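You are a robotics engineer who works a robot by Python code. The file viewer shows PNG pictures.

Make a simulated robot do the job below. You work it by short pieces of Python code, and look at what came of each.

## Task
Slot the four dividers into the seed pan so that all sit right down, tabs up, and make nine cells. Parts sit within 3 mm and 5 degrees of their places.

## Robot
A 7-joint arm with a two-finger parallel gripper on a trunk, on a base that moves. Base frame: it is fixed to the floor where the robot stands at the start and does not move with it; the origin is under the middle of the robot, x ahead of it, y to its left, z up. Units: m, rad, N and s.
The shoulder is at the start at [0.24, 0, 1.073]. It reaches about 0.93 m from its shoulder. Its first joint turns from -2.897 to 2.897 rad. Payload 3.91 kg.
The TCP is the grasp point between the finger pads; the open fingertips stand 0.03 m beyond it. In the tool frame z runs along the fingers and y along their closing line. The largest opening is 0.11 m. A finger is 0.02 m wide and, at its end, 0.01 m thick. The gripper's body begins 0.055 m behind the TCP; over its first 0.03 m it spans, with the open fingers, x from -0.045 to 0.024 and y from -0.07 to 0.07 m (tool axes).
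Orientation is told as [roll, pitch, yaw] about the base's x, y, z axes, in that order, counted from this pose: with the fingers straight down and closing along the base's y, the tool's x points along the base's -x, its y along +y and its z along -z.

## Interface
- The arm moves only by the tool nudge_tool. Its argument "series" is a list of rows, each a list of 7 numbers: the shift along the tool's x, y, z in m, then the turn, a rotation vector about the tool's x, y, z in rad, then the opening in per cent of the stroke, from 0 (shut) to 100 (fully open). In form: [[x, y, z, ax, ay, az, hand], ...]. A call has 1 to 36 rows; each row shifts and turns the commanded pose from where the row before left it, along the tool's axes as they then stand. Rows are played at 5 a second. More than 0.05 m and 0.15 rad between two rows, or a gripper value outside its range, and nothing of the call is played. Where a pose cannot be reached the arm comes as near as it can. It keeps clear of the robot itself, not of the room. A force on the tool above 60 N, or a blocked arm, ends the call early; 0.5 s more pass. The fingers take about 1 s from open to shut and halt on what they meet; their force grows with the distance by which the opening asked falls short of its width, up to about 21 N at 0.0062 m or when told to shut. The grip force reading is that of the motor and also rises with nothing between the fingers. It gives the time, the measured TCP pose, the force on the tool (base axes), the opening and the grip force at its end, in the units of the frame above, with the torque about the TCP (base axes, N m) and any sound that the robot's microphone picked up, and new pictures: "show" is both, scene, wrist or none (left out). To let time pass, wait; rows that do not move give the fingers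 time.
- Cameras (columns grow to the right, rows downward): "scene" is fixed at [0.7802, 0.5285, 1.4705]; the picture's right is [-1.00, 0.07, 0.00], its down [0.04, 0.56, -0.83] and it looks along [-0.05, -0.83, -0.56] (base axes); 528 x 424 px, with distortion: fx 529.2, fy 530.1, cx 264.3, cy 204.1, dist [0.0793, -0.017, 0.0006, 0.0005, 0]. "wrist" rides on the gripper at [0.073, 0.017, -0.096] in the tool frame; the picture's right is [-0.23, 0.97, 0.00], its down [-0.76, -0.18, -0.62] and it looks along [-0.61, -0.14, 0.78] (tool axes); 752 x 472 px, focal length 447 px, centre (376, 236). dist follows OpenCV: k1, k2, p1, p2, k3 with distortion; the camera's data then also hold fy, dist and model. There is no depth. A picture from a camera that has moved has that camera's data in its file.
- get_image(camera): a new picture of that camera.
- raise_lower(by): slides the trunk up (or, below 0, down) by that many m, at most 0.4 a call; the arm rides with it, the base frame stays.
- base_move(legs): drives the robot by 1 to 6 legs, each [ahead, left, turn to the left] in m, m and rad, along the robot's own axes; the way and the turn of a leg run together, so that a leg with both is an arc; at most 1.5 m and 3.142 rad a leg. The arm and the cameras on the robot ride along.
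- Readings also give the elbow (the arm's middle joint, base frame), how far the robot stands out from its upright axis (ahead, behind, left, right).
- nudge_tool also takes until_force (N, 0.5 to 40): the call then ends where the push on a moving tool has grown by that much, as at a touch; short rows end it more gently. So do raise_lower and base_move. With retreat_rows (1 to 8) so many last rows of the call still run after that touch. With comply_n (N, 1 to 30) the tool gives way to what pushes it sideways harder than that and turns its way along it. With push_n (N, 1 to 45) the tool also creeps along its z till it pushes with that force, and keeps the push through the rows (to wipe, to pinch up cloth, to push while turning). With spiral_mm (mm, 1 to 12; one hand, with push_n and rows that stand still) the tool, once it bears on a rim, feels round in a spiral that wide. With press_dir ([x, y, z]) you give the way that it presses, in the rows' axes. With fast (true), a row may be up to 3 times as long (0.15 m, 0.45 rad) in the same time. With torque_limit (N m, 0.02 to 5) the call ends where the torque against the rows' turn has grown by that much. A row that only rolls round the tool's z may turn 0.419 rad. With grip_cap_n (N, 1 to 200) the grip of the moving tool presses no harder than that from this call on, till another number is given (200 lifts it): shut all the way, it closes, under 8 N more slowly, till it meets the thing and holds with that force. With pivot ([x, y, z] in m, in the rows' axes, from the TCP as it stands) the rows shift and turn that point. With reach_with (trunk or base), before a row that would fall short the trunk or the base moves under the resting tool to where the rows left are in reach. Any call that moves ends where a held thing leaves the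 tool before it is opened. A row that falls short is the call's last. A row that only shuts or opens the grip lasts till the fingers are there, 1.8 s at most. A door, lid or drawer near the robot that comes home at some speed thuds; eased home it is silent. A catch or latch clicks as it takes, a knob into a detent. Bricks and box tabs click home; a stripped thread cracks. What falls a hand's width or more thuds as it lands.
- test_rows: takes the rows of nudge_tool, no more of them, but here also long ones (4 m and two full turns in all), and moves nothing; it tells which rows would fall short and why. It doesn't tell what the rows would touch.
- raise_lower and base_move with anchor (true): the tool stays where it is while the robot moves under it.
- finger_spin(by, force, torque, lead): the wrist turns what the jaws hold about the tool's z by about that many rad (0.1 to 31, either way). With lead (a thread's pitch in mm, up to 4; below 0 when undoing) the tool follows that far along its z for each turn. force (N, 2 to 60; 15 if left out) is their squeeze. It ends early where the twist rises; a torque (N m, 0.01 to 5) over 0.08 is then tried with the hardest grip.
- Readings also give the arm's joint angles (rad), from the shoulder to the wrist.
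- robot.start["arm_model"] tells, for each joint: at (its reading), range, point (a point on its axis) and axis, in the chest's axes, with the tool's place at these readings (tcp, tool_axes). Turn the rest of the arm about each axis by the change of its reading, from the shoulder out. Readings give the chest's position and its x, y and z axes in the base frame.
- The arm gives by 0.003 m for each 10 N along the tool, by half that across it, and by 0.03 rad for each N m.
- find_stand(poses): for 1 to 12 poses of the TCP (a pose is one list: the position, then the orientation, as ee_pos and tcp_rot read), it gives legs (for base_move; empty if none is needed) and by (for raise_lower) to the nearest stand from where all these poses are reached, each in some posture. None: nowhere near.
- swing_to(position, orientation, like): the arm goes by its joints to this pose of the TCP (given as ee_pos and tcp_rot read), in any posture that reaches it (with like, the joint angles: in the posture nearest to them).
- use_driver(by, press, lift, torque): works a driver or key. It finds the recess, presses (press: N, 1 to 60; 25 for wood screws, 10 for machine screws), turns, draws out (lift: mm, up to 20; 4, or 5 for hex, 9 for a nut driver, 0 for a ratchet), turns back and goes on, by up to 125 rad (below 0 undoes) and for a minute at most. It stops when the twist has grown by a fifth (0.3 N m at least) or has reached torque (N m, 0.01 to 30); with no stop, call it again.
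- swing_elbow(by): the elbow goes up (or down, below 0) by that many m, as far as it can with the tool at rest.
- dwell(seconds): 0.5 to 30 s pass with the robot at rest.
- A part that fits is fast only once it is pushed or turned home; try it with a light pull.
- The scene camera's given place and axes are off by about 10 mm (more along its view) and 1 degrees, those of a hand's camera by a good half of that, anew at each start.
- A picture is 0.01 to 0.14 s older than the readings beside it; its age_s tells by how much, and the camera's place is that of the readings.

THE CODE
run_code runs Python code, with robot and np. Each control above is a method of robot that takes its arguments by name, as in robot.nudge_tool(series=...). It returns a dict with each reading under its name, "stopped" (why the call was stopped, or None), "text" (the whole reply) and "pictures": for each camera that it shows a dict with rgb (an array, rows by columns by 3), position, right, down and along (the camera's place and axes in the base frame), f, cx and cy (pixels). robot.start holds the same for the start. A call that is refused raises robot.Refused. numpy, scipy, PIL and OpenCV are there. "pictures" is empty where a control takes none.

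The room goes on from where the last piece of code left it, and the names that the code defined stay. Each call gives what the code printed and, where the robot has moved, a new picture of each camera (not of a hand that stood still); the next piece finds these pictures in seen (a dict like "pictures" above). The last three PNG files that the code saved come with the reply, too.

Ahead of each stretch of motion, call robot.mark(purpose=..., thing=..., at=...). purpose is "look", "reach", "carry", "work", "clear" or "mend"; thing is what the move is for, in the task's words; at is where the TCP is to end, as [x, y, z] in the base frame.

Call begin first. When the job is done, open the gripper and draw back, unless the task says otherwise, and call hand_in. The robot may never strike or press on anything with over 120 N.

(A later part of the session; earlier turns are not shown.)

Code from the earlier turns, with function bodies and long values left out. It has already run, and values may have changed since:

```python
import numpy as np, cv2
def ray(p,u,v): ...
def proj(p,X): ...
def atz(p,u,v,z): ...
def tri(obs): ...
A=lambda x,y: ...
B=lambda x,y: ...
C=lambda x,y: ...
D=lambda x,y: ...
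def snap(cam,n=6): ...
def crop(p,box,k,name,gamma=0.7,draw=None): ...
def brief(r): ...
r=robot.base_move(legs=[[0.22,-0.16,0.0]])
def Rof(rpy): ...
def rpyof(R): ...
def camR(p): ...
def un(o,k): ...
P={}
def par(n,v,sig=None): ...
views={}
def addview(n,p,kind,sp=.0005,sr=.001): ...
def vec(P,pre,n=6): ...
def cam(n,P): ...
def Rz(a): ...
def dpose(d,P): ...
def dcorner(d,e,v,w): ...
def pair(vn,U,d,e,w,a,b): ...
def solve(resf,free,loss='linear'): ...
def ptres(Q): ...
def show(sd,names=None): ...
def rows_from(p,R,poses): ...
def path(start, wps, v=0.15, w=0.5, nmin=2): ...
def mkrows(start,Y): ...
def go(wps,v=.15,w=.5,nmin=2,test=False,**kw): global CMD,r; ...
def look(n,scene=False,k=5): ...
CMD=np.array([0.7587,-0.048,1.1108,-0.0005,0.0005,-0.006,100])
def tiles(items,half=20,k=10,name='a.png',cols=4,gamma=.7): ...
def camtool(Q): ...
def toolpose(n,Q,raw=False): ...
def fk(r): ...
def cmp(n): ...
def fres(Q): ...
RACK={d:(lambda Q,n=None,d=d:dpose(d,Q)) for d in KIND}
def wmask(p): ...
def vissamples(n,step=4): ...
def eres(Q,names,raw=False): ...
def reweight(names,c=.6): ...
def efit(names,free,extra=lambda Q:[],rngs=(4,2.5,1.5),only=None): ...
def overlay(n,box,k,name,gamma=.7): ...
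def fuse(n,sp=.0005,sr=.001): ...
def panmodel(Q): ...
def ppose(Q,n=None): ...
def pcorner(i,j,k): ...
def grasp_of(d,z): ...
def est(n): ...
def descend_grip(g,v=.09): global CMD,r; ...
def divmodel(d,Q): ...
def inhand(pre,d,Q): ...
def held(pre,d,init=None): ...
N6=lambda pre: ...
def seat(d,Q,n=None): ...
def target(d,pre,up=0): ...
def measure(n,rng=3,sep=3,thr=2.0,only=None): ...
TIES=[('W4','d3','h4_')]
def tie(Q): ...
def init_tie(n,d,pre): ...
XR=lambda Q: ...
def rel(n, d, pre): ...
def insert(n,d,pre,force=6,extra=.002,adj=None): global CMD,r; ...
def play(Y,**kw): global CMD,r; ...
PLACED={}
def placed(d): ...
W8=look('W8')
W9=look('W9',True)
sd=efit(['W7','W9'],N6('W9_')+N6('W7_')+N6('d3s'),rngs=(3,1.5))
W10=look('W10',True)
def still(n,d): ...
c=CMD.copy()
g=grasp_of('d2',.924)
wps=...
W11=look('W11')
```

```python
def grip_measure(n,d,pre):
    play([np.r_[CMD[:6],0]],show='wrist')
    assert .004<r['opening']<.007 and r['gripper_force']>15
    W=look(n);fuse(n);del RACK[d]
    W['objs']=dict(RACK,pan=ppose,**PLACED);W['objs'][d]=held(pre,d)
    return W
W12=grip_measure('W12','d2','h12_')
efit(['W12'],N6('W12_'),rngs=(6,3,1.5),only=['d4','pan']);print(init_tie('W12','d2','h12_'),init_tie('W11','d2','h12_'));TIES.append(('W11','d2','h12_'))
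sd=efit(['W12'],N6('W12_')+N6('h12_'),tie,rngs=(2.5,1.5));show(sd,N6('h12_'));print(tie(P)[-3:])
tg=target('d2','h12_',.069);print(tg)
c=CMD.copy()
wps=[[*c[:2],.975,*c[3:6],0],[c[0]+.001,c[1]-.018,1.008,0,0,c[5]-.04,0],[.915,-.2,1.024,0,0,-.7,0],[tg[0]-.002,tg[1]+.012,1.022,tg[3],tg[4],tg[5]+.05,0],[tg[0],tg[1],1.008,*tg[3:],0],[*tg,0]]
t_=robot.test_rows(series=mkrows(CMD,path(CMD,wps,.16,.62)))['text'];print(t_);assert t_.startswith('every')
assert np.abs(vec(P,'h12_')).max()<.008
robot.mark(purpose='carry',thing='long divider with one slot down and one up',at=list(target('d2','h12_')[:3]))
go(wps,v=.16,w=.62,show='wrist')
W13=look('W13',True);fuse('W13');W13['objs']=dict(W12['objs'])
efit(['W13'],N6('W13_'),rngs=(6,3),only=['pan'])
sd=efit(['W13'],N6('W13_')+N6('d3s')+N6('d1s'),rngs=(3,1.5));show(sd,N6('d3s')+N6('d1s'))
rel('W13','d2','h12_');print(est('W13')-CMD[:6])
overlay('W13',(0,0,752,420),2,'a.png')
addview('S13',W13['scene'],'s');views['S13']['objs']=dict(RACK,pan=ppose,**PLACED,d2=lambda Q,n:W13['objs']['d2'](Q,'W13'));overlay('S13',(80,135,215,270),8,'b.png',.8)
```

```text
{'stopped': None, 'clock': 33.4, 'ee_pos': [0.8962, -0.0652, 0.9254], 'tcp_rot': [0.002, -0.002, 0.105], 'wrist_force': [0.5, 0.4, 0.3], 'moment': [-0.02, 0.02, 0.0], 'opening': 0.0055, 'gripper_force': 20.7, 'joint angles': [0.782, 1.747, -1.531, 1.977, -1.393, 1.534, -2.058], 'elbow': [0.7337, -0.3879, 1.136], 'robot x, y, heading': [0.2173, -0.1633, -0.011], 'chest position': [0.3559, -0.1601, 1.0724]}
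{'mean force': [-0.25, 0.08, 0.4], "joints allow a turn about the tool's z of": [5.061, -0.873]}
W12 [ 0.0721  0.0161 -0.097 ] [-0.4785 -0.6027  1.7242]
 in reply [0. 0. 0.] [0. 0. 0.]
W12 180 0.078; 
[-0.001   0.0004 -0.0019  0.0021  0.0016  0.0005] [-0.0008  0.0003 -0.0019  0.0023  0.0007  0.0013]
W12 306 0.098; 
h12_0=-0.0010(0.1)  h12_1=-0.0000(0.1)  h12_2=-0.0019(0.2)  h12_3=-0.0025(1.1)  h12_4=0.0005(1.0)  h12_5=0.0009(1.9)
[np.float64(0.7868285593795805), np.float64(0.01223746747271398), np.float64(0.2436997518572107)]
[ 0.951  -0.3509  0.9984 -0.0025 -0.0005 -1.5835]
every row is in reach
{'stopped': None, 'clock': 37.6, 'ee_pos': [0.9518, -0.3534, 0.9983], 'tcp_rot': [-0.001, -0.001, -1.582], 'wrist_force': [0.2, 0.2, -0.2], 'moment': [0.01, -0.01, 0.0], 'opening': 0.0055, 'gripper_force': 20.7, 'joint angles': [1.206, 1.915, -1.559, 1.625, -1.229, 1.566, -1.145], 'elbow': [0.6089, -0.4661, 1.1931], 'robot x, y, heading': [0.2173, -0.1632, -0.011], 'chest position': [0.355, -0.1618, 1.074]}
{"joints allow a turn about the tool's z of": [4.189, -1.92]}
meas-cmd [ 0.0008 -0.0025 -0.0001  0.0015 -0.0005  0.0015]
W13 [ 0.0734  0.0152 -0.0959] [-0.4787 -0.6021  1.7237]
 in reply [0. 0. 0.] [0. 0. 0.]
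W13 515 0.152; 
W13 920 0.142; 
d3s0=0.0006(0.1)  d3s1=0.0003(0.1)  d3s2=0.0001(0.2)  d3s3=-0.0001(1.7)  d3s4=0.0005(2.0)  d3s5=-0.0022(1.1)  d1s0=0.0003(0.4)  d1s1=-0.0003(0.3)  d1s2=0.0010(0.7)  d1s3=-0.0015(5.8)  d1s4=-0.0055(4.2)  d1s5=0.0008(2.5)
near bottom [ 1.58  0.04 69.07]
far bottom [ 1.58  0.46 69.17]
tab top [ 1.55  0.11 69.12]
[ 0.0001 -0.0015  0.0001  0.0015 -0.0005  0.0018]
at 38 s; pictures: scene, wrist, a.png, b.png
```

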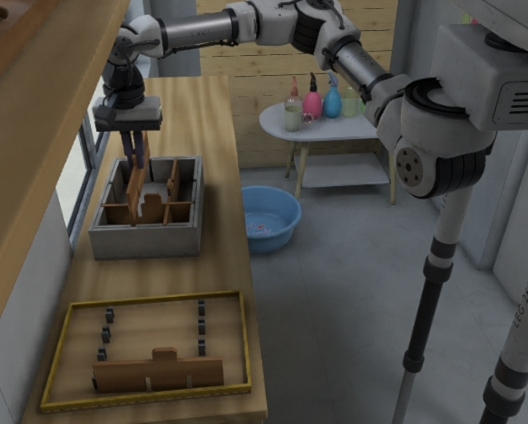

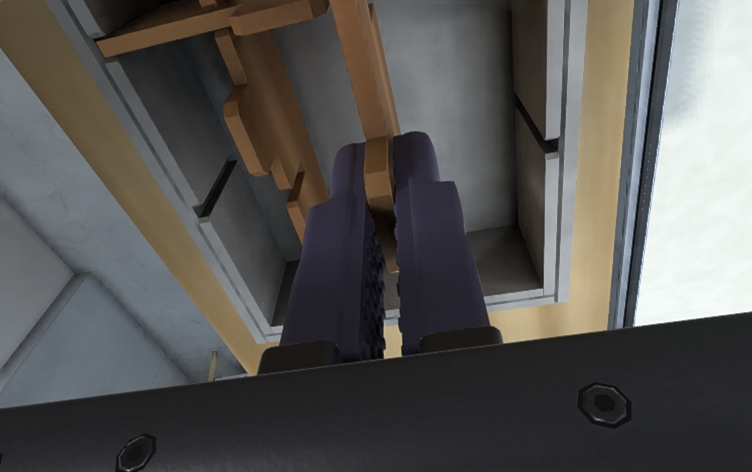

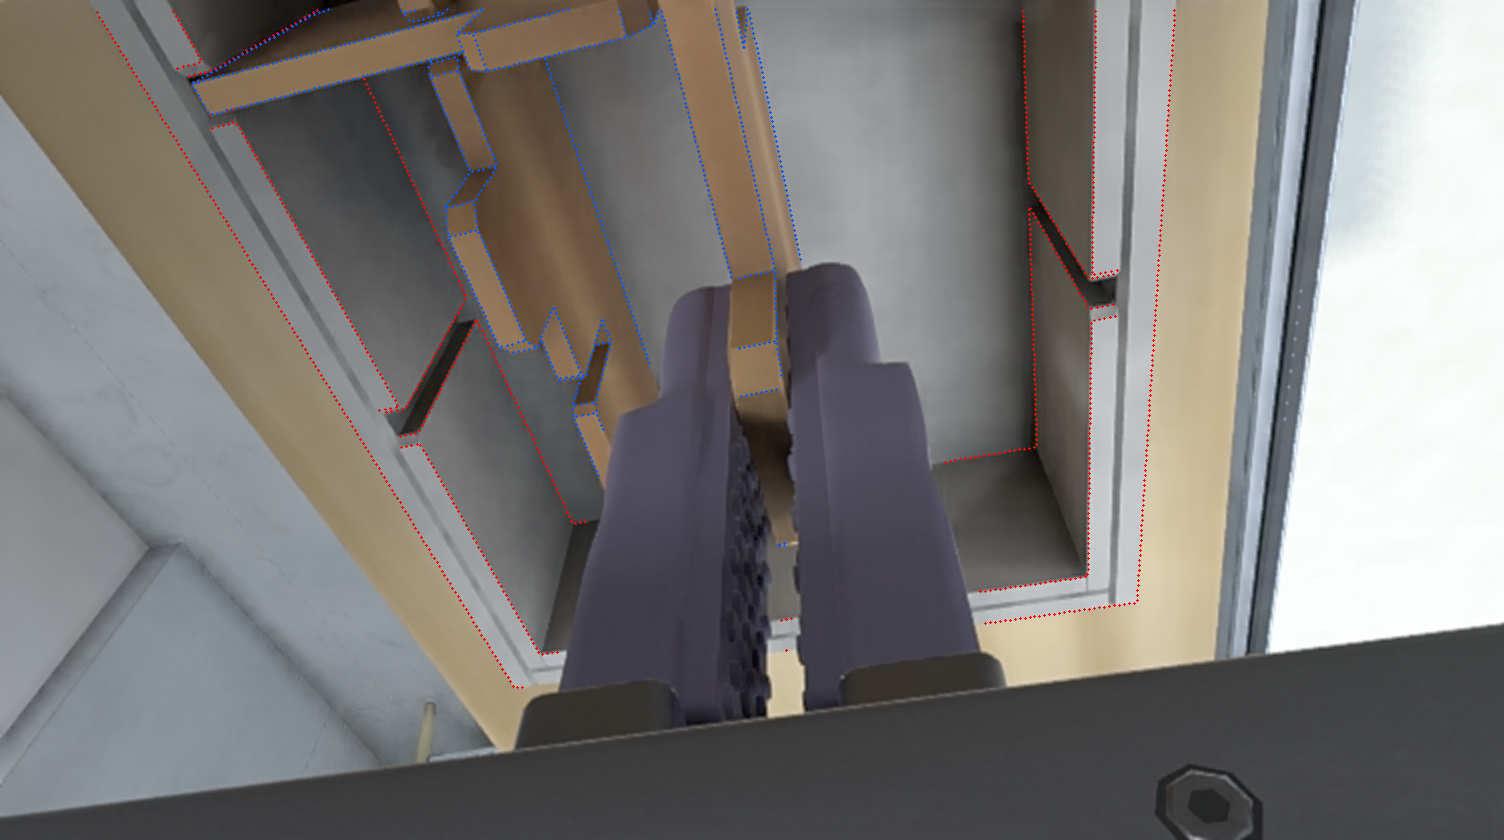

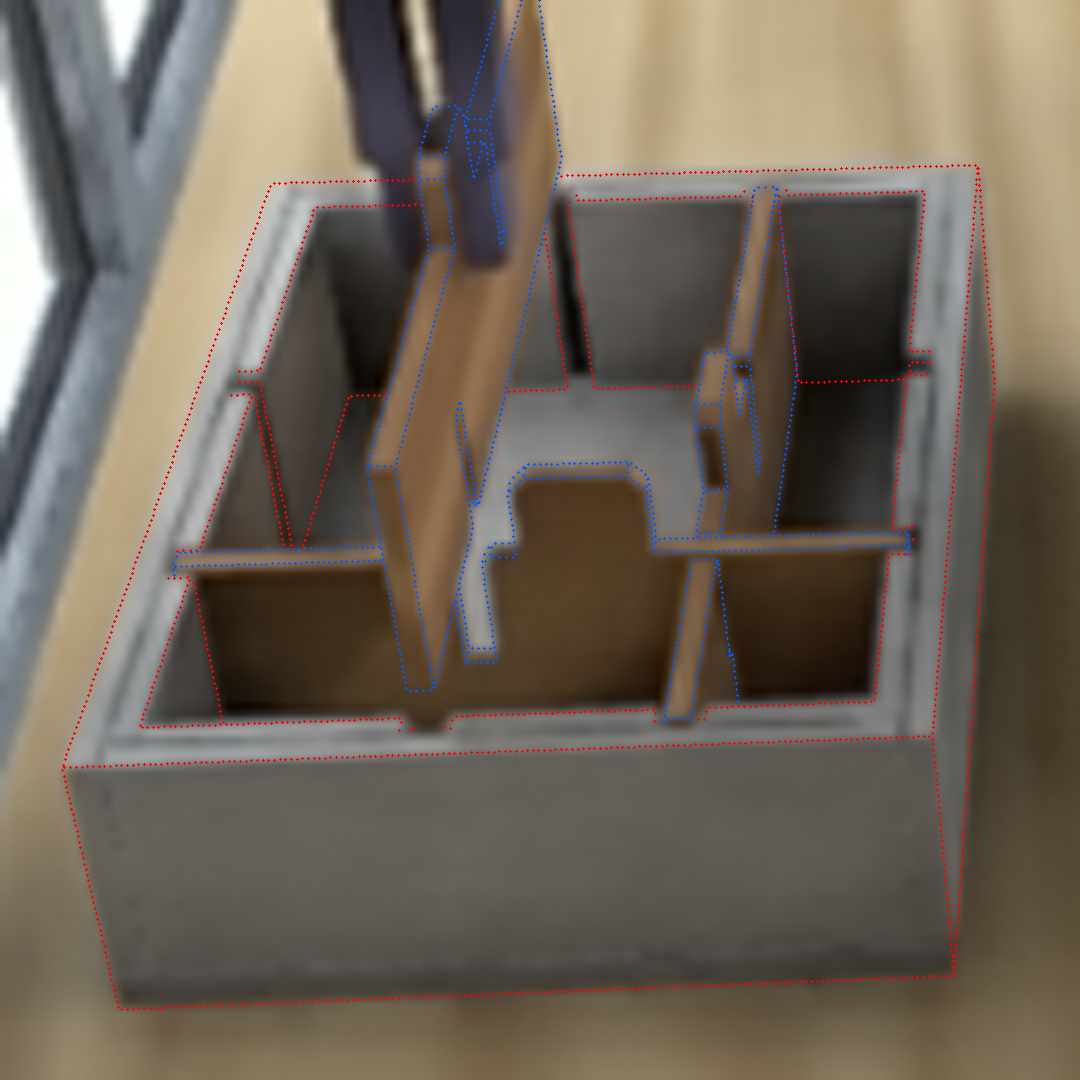

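```python
insert('W13','d2','h12_',adj=np.array([.0001,-.0002,0,.001,0,.0005]))
W14=look('W14',True);fuse('W14');W14['objs']=dict(W13['objs'])
efit(['W14'],N6('W14_'),rngs=(6,3,1.5),only=['pan']);rel('W14','d2','h12_');print(est('W14')-CMD[:6])
overlay('W14',(0,0,752,420),2,'a.png')
placed('d2')
addview('S14',W14['scene'],'s');views['S14']['objs']=dict(RACK,pan=ppose,**PLACED);overlay('S14',(80,135,215,270),8,'b.png',.8)
```

```text
{'stopped': None, 'clock': 40.9, 'ee_pos': [0.9504, -0.3496, 0.9295], 'tcp_rot': [0.0, -0.001, -1.582], 'wrist_force': [0.0, 0.4, 2.6], 'moment': [0.15, 0.01, -0.03], 'opening': 0.0055, 'gripper_force': 21.5, 'joint angles': [1.203, 1.831, -1.648, 1.681, -1.321, 1.471, -1.108], 'elbow': [0.6123, -0.4743, 1.1634], 'robot x, y, heading': [0.2173, -0.1632, -0.011], 'chest position': [0.355, -0.1618, 1.0741]}
{"joints allow a turn about the tool's z of": [4.189, -1.92]}
clock: 40.9
ee_pos: [0.9504, -0.3496, 0.9295]
tcp_rot: [0.0, -0.001, -1.582]
wrist_force: [0.0, 0.4, 2.6]
moment: [0.15, 0.01, -0.03]
opening: 0.0055
gripper_force: 21.5
joint angles: [1.203, 1.831, -1.648, 1.681, -1.321, 1.471, -1.108]
elbow: [0.6123, -0.4743, 1.1634]
joints allow a turn about the 
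target [ 0.951  -0.3509  0.9294 -0.0025 -0.0005 -1.5835]
W14 [ 0.0727  0.0171 -0.0972] [-0.4788 -0.6041  1.7242]
 in reply [0. 0. 0.] [0. 0. 0.]
W14 456 0.208; 
near bottom [-0.83 -0.65  0.28]
far bottom [-0.83 -0.38  0.35]
tab top [-0.85 -0.65  0.31]
[-0.0006 -0.0005  0.0024  0.0019 -0.0007  0.0024]
at 41 s; pictures: scene, wrist, a.png, b.png
```

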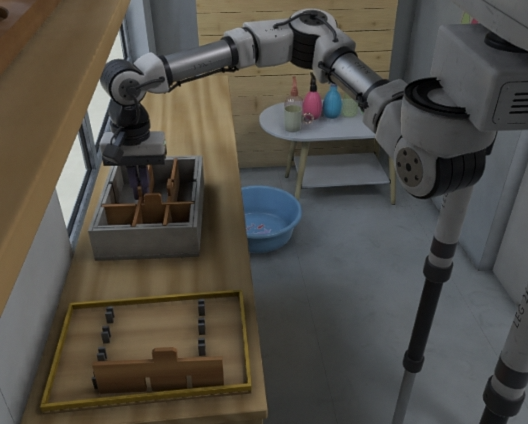

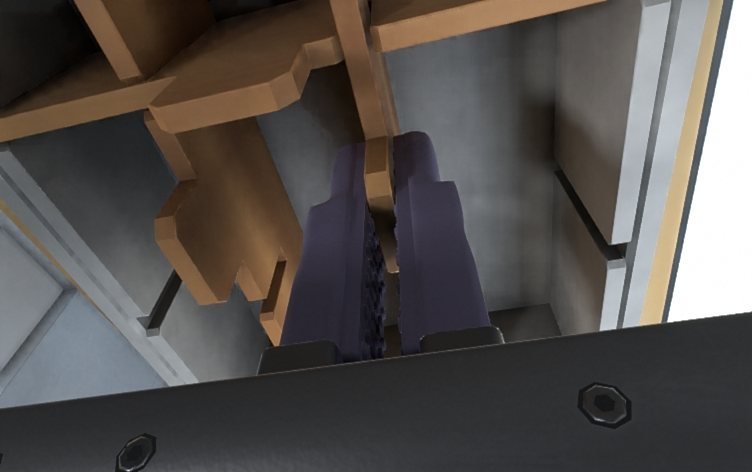

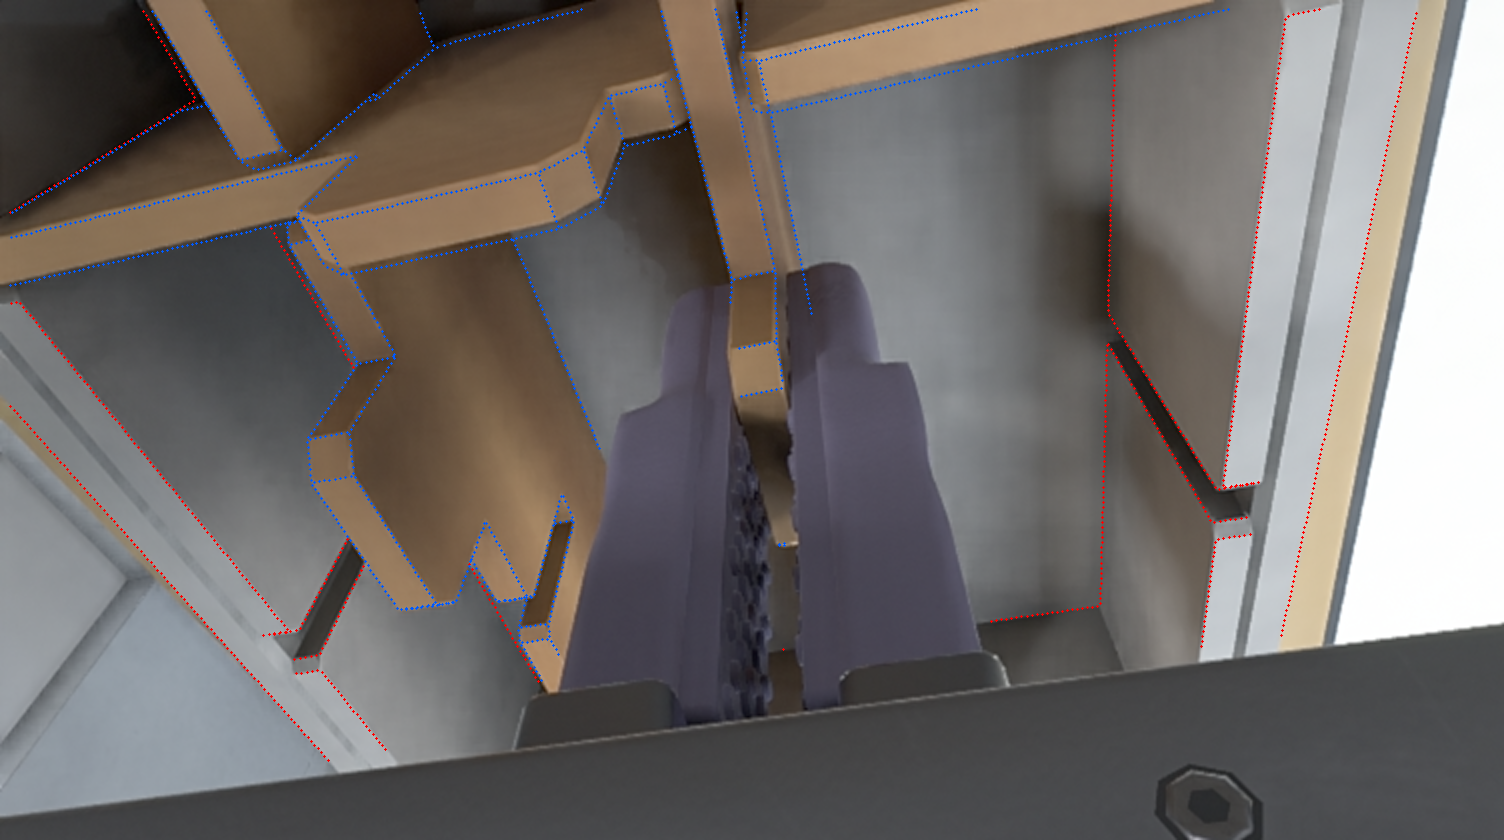

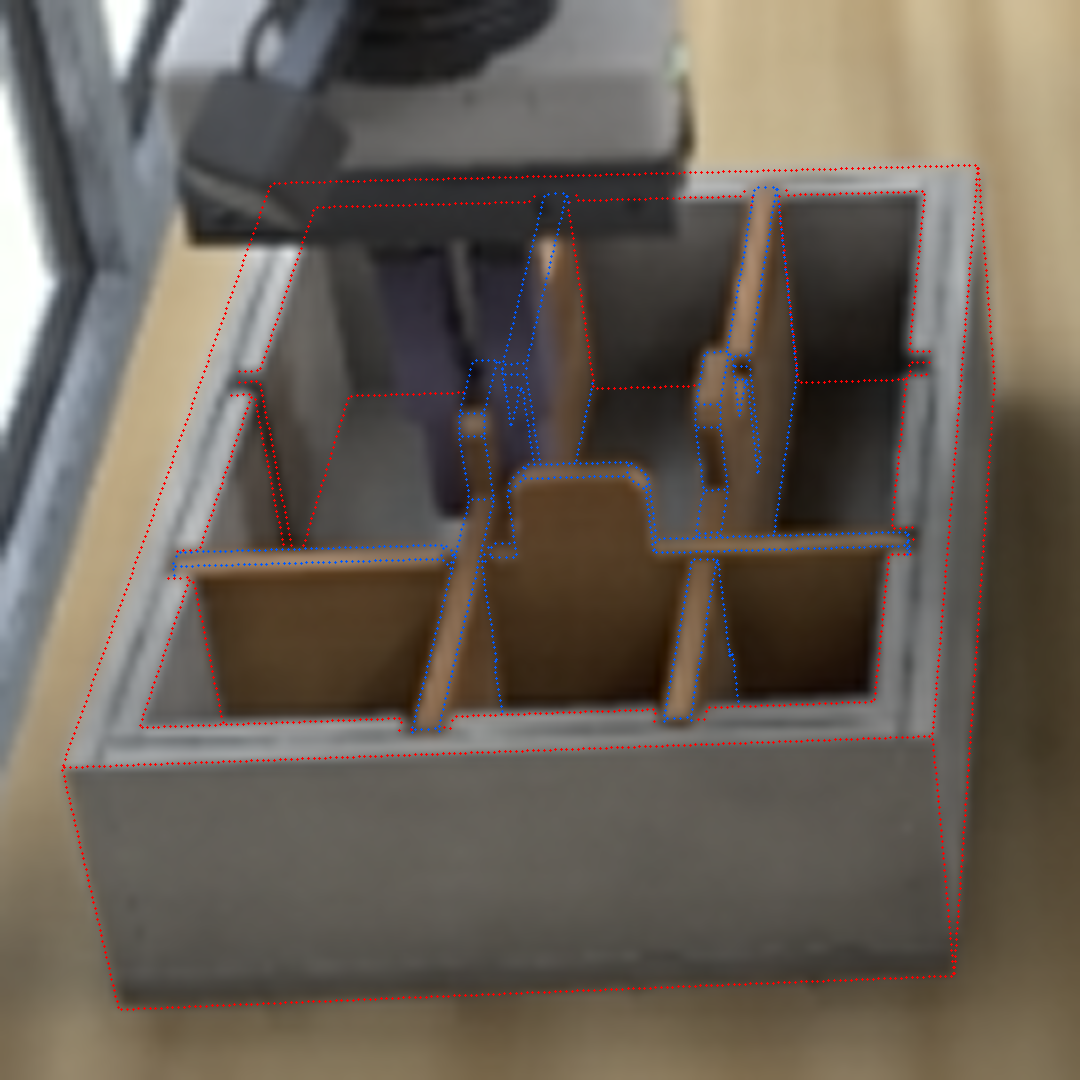

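```python
assert still('S14','d4')
c=CMD.copy();c[1]-=.0008;c[2]+=.0018
robot.mark(purpose='clear',thing='long divider with one slot down and one up',at=list(c[:3]))
play([np.r_[c[:6],0],np.r_[c[:6],19]],show='wrist')
assert r['opening']>.014
W15=look('W15');fuse('W15');W15['objs']=dict(pan=ppose,**PLACED)
efit(['W15'],N6('W15_'),rngs=(6,3),only=['pan'])
for n in N6('d1s'):P[n]=0
sd=efit(['W15'],N6('W15_')+N6('d3s')+N6('d1s')+N6('d2s'),rngs=(4,2.5,1.5));show(sd,N6('d3s')+N6('d1s')+N6('d2s'))
overlay('W15',(0,0,752,420),2,'b.png')
g=grasp_of('d4',.924);print(g)
robot.mark(purpose='reach',thing='short divider with both slots down',at=g[:3])
wps=[[c[0],c[1],.968,*c[3:6],19],[c[0]-.006,c[1]+.03,.99,0,0,c[5]+.13,19],[g[0]+.005,g[1]-.028,.992,0,0,g[5]-.1,19],[g[0],g[1],.972,*g[3:],19],g+[19]]
t_=robot.test_rows(series=mkrows(CMD,path(CMD,wps,.16,.62)))['text'];print(t_);assert t_.startswith('every')
go(wps,v=.16,w=.62,show='wrist')
W16=look('W16');fuse('W16');W16['objs']=dict(RACK,pan=ppose,**PLACED)
efit(['W16'],N6('W16_'),rngs=(6,3,1.5),only=['d4','pan']);print(est('W16')-np.array(g))
overlay('W16',(0,0,752,420),2,'a.png')
```

```text
d4 105 0.1367813050747129
{'stopped': None, 'clock': 41.8, 'ee_pos': [0.9512, -0.3503, 0.9305], 'tcp_rot': [0.0, -0.001, -1.582], 'wrist_force': [-0.4, -0.3, -1.0], 'moment': [0.0, 0.0, 0.0], 'opening': 0.0207, 'gripper_force': 0.0, 'joint angles': [1.204, 1.831, -1.646, 1.679, -1.319, 1.471, -1.112], 'elbow': [0.611, -0.4749, 1.1648], 'robot x, y, heading': [0.2173, -0.1633, -0.011], 'chest position': [0.3551, -0.1619, 1.074]}
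{"joints allow a turn about the tool's z of": [4.189, -1.92]}
W15 [ 0.0719  0.0161 -0.0959] [-0.4764 -0.6031  1.7243]
 in reply [0. 0. 0.] [0. 0. 0.]
W15 437 0.215; 
W15 1174 0.159; 
d3s0=0.0005(0.1)  d3s1=0.0003(0.1)  d3s2=0.0001(0.1)  d3s3=-0.0001(1.5)  d3s4=0.0014(2.3)  d3s5=-0.0027(1.7)  d1s0=-0.0002(0.1)  d1s1=0.0003(0.1)  d1s2=0.0003(0.1)  d1s3=-0.0007(1.5)  d1s4=0.0022(2.3)  d1s5=0.0046(0.9)  d2s0=0.0002(0.2)  d2s1=-0.0006(0.1)  d2s2=0.0001(0.3)  d2s3=0.0002(1.3)  d2s4=-0.0004(2.1)  d2s5=0.0002(0.8)
[np.float64(0.8705152299642172), np.float64(0.054844921749598624), 0.924, 0, 0, -0.026737914130470296]
every row is in reach
{'stopped': None, 'clock': 46.0, 'ee_pos': [0.8691, 0.0553, 0.9263], 'tcp_rot': [0.002, -0.001, -0.027], 'wrist_force': [-0.6, 0.5, 0.7], 'moment': [0.01, -0.02, 0.0], 'opening': 0.0207, 'gripper_force': 0.0, 'joint angles': [0.485, 1.799, -1.578, 1.922, -1.358, 1.484, -1.693], 'elbow': [0.7833, -0.299, 1.1542], 'robot x, y, heading': [0.2173, -0.1633, -0.011], 'chest position': [0.3553, -0.1599, 1.0723]}
{"joints allow a turn about the tool's z of": [4.712, -1.222]}
meas-cmd [-0.0014  0.0005  0.0023  0.002  -0.001  -0.0003]
W16 [ 0.0712  0.017  -0.0947] [-0.4768 -0.6025  1.7244]
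 in reply [0. 0. 0.] [0. 0. 0.]
W16 241 0.182; 
[-0.0008 -0.0005  0.0015  0.0018 -0.0001  0.0004]
at 46 s; pictures: scene, wrist, b.png, a.png
```

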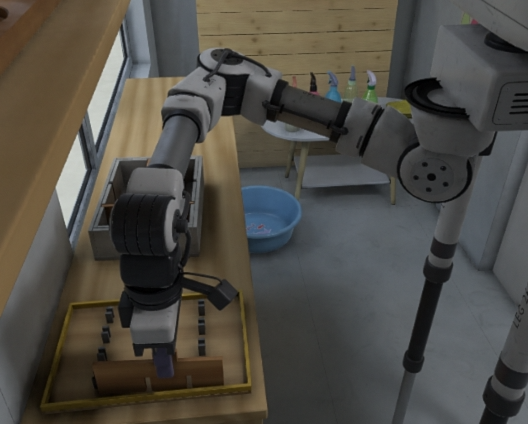

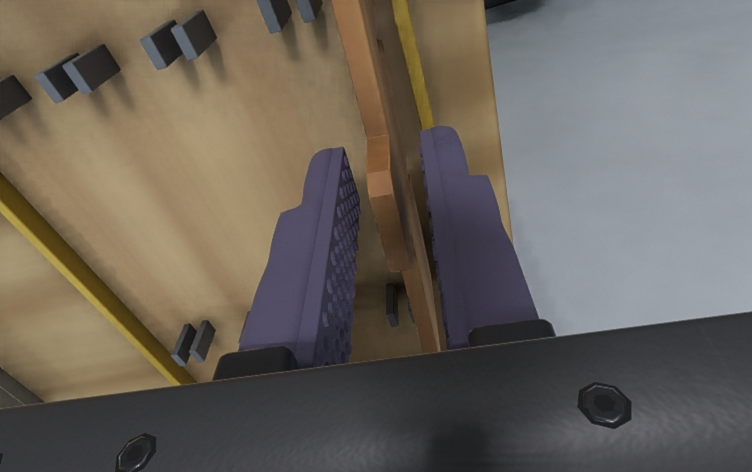

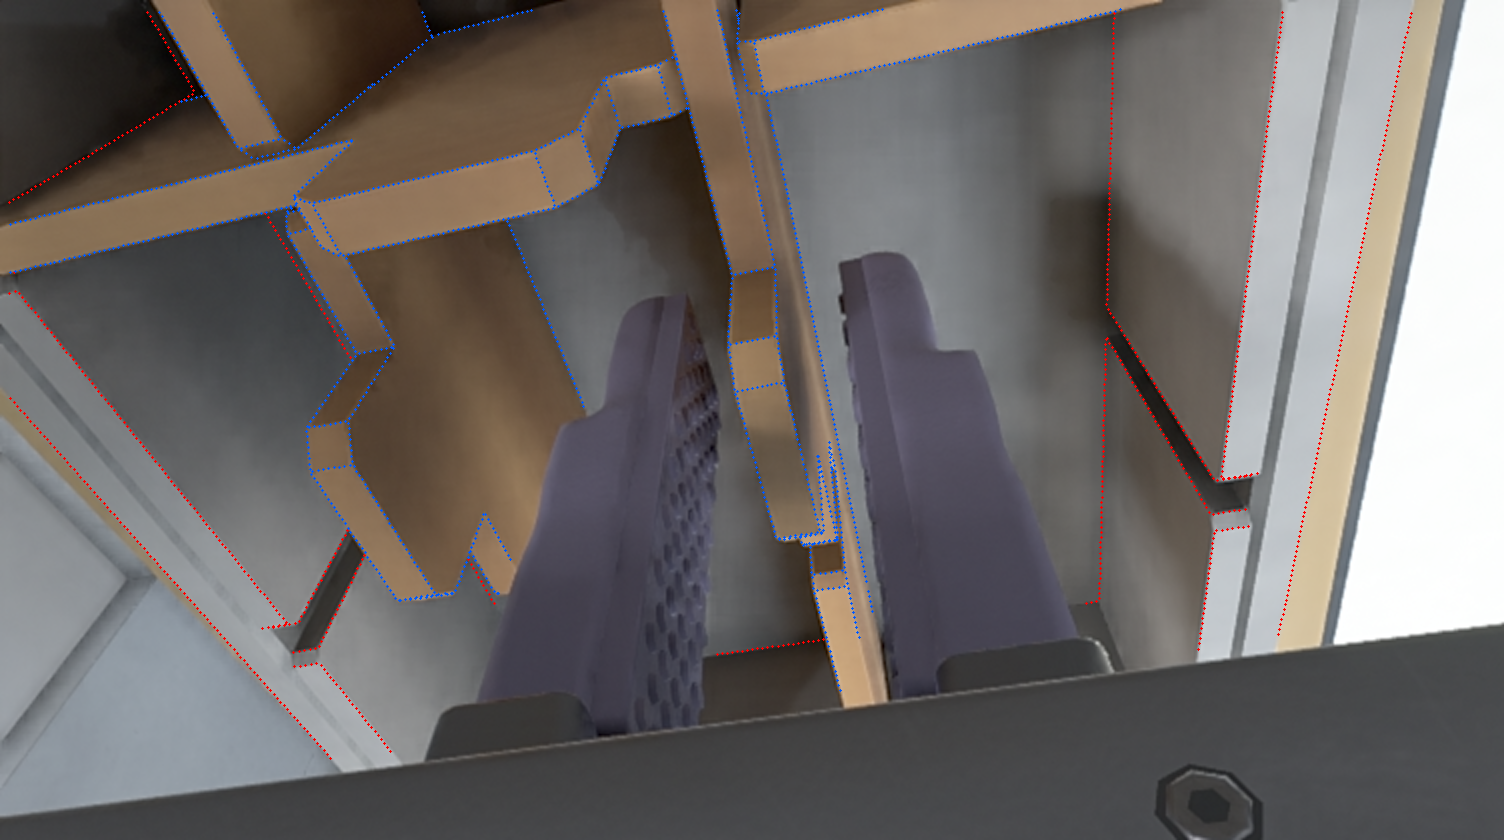

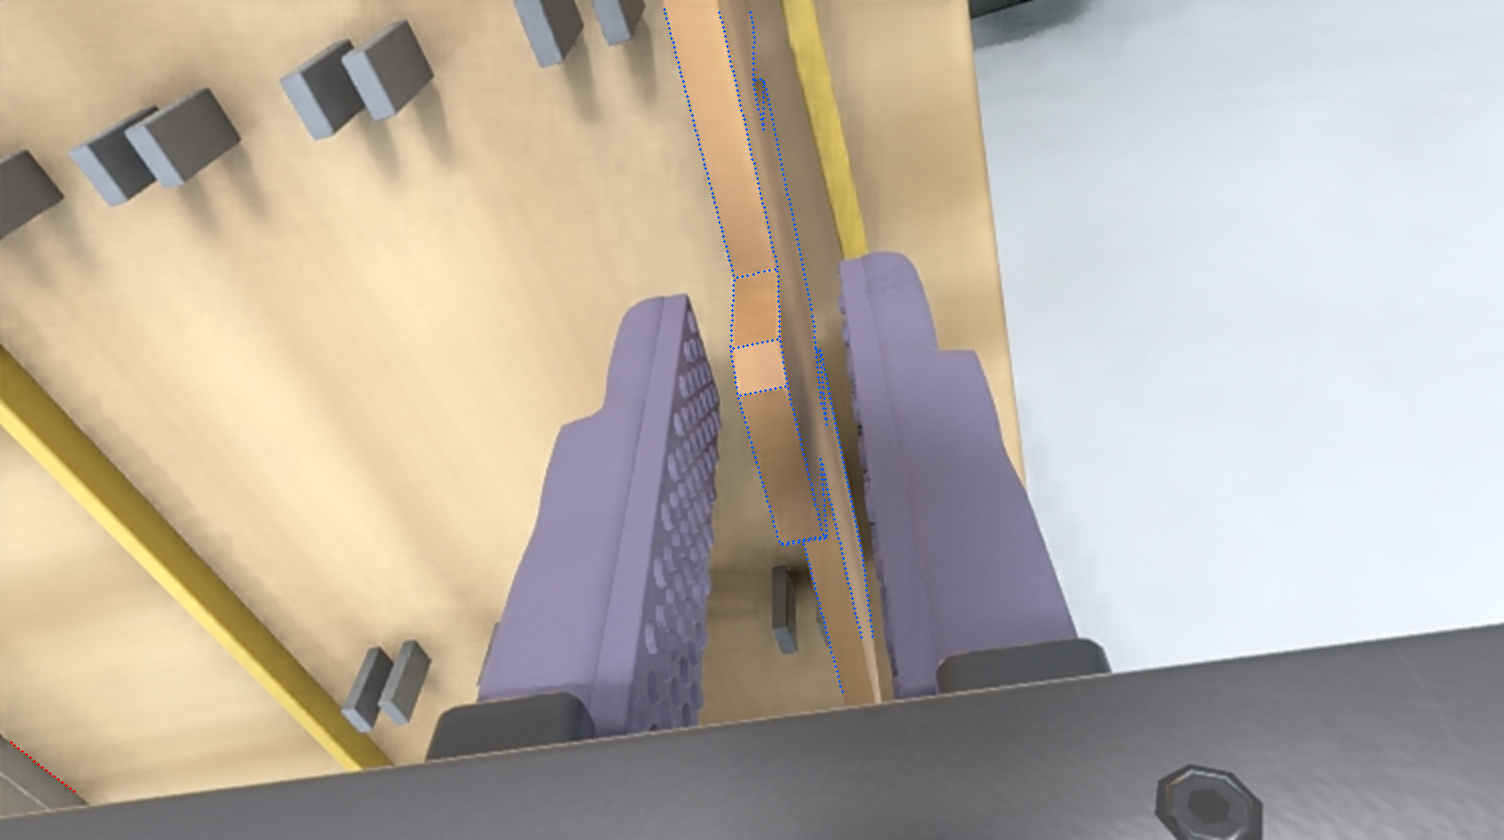

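```python
W17=grip_measure('W17','d4','h17_')
print(init_tie('W16','d4','h17_'));TIES.append(('W16','d4','h17_'))
sd=efit(['W17'],N6('h17_'),tie,rngs=(2.5,1.5),only=['d4']);show(sd,N6('h17_'));print(tie(P)[-3:])
tg=target('d4','h17_',.069);print(tg)
c=CMD.copy()
wps=[[*c[:2],.962,*c[3:6],0],[c[0]+.003,c[1]-.028,.995,0,0,c[5],0],[.90,-.2,1.024,*tg[3:],0],[tg[0]-.001,tg[1]+.012,1.023,*tg[3:],0],[tg[0],tg[1],1.009,*tg[3:],0],[*tg,0]]
t_=robot.test_rows(series=mkrows(CMD,path(CMD,wps+[[*target('d4','h17_'),0]],.16,.62)))['text'];print(t_);assert t_.startswith('every')
assert np.abs(vec(P,'h17_')).max()<.008
robot.mark(purpose='carry',thing='short divider with both slots down',at=list(target('d4','h17_')[:3]))
go(wps,v=.16,w=.62,show='wrist')
W18=look('W18',True);fuse('W18');W18['objs']=dict(W17['objs'])
efit(['W18'],N6('W18_'),rngs=(6,3),only=['pan'])
sd=efit(['W15','W18'],N6('W15_')+N6('W18_')+N6('d3s')+N6('d1s')+N6('d2s'),rngs=(3,1.5));show(sd,N6('d3s')+N6('d1s')+N6('d2s'))
rel('W18','d4','h17_');print(est('W18')-CMD[:6])
overlay('W18',(0,0,752,420),2,'a.png')
addview('S18',W18['scene'],'s');views['S18']['objs']=dict(pan=ppose,**PLACED,d4=lambda Q,n:W18['objs']['d4'](Q,'W18'));overlay('S18',(80,125,215,270),8,'b.png',.8)
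```

```text
{'stopped': None, 'clock': 46.8, 'ee_pos': [0.8692, 0.0553, 0.9262], 'tcp_rot': [0.002, -0.001, -0.027], 'wrist_force': [-0.4, -0.4, 0.5], 'moment': [-0.03, 0.01, 0.0], 'opening': 0.0055, 'gripper_force': 20.7, 'joint angles': [0.485, 1.799, -1.578, 1.922, -1.358, 1.484, -1.693], 'elbow': [0.7833, -0.299, 1.1542], 'robot x, y, heading': [0.2173, -0.1633, -0.011], 'chest position': [0.3553, -0.16, 1.0723]}
{'mean force': [-0.32, -0.19, -0.03], "joints allow a turn about the tool's z of": [4.712, -1.222]}
W17 [ 0.0713  0.0169 -0.0948] [-0.4768 -0.6028  1.7246]
 in reply [0. 0. 0.] [0. 0. 0.]
[-0.0008  0.0005 -0.0021  0.0018  0.0001  0.0004]
W17 113 0.301; 
h17_0=-0.0009(0.1)  h17_1=0.0000(0.1)  h17_2=-0.0022(0.2)  h17_3=0.0005(0.9)  h17_4=0.0008(0.9)  h17_5=0.0002(1.9)
[np.float64(0.507066933179704), np.float64(0.8209206073195394), np.float64(-0.6737178340421808)]
[ 0.9215 -0.3916  0.998   0.0005 -0.0008 -0.0135]
every row is in reach
{'stopped': None, 'clock': 51.1, 'ee_pos': [0.9221, -0.3932, 0.9978], 'tcp_rot': [0.0, -0.002, -0.018], 'wrist_force': [-0.2, 2.1, -1.0], 'moment': [0.0, 0.02, 0.0], 'opening': 0.0055, 'gripper_force': 21.1, 'joint angles': [1.302, 1.719, -1.374, 1.669, -1.401, 1.749, -2.735], 'elbow': [0.582, -0.4958, 1.1337], 'robot x, y, heading': [0.2173, -0.1633, -0.011], 'chest position': [0.3565, -0.1601, 1.0726]}
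{"joints allow a turn about the tool's z of": [4.014, -0.175]}
meas-cmd [ 0.0006 -0.0016 -0.0002 -0.0005 -0.0012 -0.0045]
W18 [ 0.0738  0.0162 -0.0958] [-0.4769 -0.6016  1.7224]
 in reply [0. 0. 0.] [0. 0. 0.]
W18 380 0.133; 
W15 1173 0.159; W18 1021 0.107; 
d3s0=0.0005(0.1)  d3s1=0.0003(0.1)  d3s2=0.0001(0.1)  d3s3=-0.0004(1.0)  d3s4=0.0004(1.0)  d3s5=-0.0028(0.6)  d1s0=-0.0001(0.1)  d1s1=0.0003(0.0)  d1s2=0.0001(0.1)  d1s3=0.0002(1.0)  d1s4=0.0004(1.3)  d1s5=0.0047(0.6)  d2s0=0.0001(0.1)  d2s1=-0.0006(0.0)  d2s2=0.0002(0.1)  d2s3=-0.0004(1.1)  d2s4=-0.0001(1.0)  d2s5=-0.0003(0.6)
near bottom [-0.01 -1.67 69.18]
far bottom [-0.01 -2.09 69.14]
tab top [ 0.01 -1.85 69.16]
[-0.     -0.0019  0.0002  0.      0.0002 -0.0025]
at 51 s; pictures: scene, wrist, a.png, b.png
```

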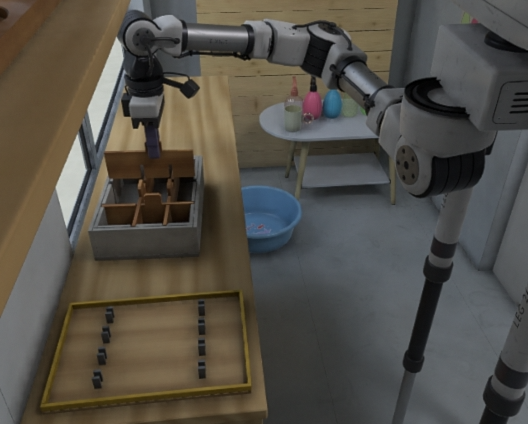

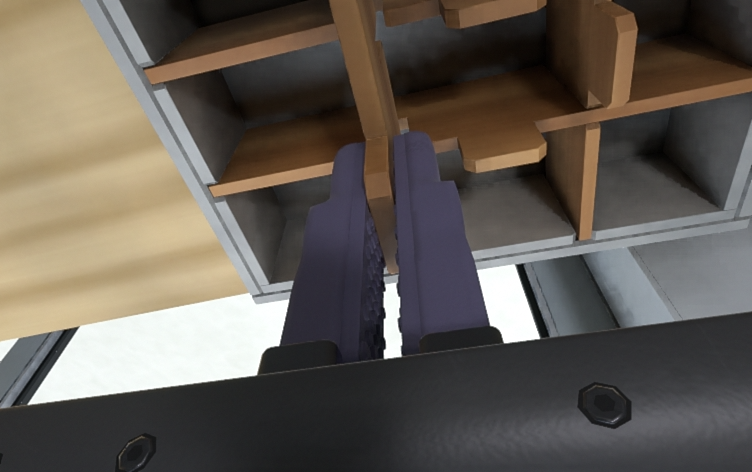

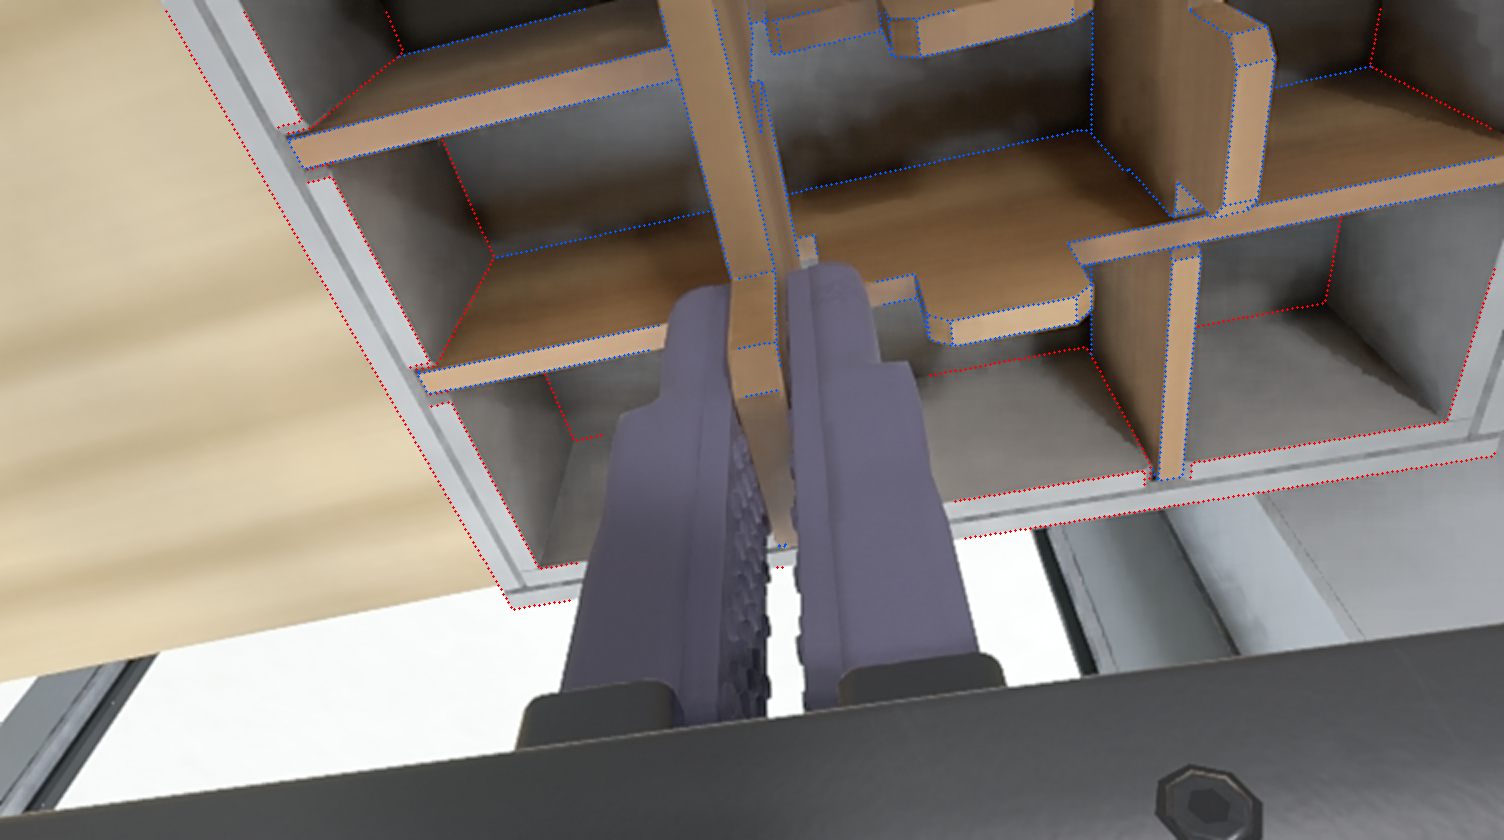

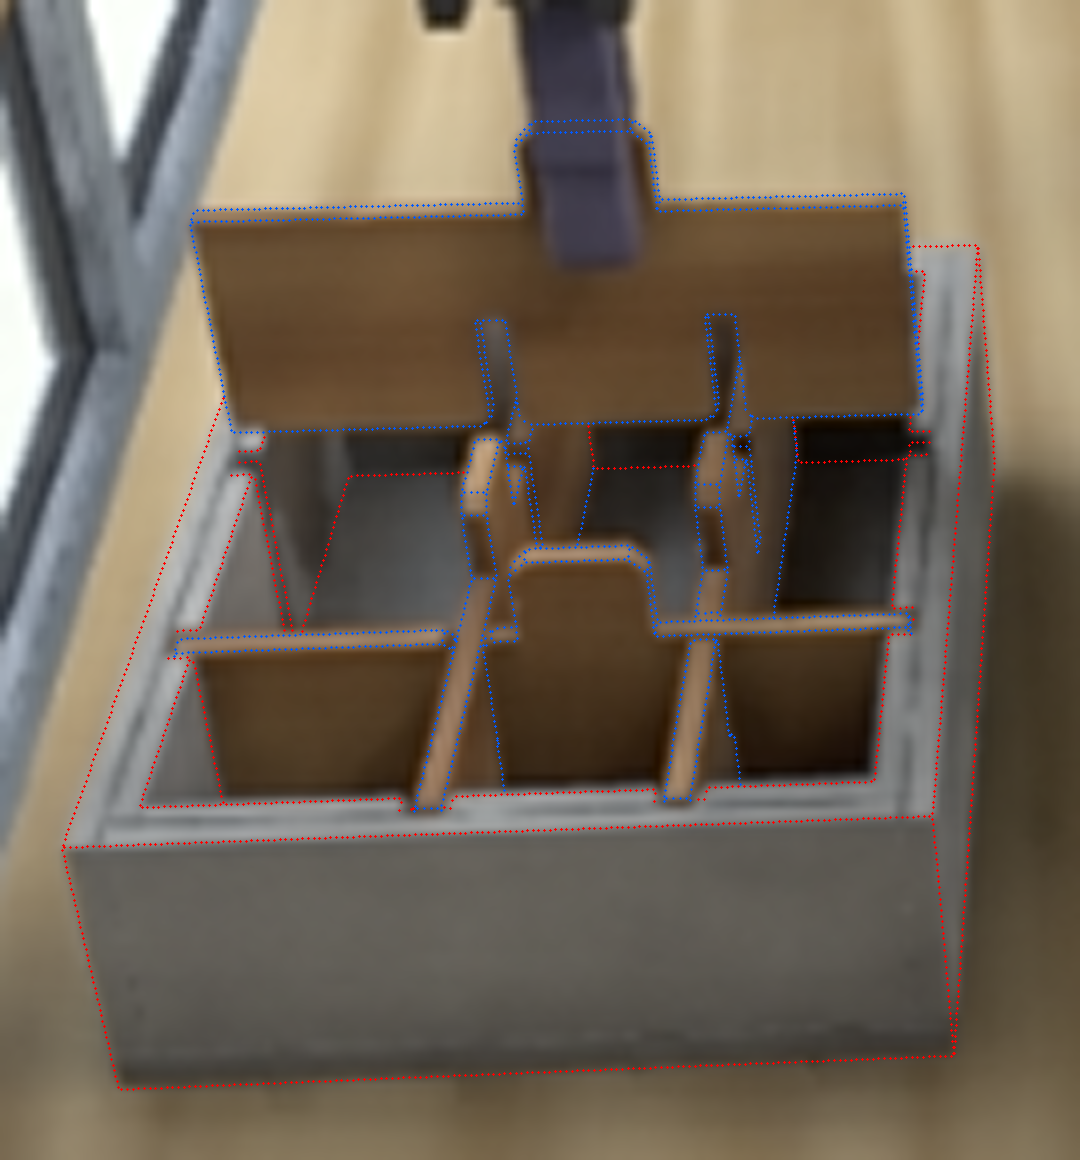

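```python
insert('W18','d4','h17_',adj=np.array([0,-.0008,0,0,0,-.0012]))
W19=look('W19',True);fuse('W19');W19['objs']=dict(W18['objs'])
efit(['W19'],N6('W19_'),rngs=(6,3,1.5),only=['pan']);rel('W19','d4','h17_');print(est('W19')-CMD[:6])
overlay('W19',(0,0,752,420),2,'a.png')
placed('d4')
addview('S19',W19['scene'],'s');views['S19']['objs']=dict(pan=ppose,**PLACED);overlay('S19',(80,135,215,270),8,'b.png',.8)
```

```text
{'stopped': None, 'clock': 54.4, 'ee_pos': [0.9209, -0.391, 0.9299], 'tcp_rot': [0.0, -0.002, -0.018], 'wrist_force': [0.7, 0.3, 1.8], 'moment': [-0.03, 0.03, -0.01], 'opening': 0.0055, 'gripper_force': 21.0, 'joint angles': [1.318, 1.634, -1.47, 1.724, -1.494, 1.66, -2.717], 'elbow': [0.5786, -0.4991, 1.0996], 'robot x, y, heading': [0.2173, -0.1633, -0.011], 'chest position': [0.3563, -0.1601, 1.0726]}
{"joints allow a turn about the tool's z of": [5.76, -0.175]}
clock: 54.4
ee_pos: [0.9209, -0.391, 0.9299]
tcp_rot: [0.0, -0.002, -0.018]
wrist_force: [0.7, 0.3, 1.8]
moment: [-0.03, 0.03, -0.01]
opening: 0.0055
gripper_force: 21.0
joint angles: [1.318, 1.634, -1.47, 1.724, -1.494, 1.66, -2.717]
elbow: [0.5786, -0.4991, 1.0996]
joints allow a turn about the to
target [ 0.9215 -0.3916  0.929   0.0005 -0.0008 -0.0135]
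W19 [ 0.073   0.0168 -0.0945] [-0.4789 -0.6003  1.7223]
 in reply [0. 0. 0.] [0. 0. 0.]
W19 195 0.174; 
near bottom [-0.72  0.61  0.7 ]
far bottom [-0.72  0.14  0.74]
tab top [-0.74  0.39  0.72]
[-0.0008 -0.0007  0.0029  0.0002 -0.     -0.004 ]
at 54 s; pictures: scene, wrist, a.png, b.png
```

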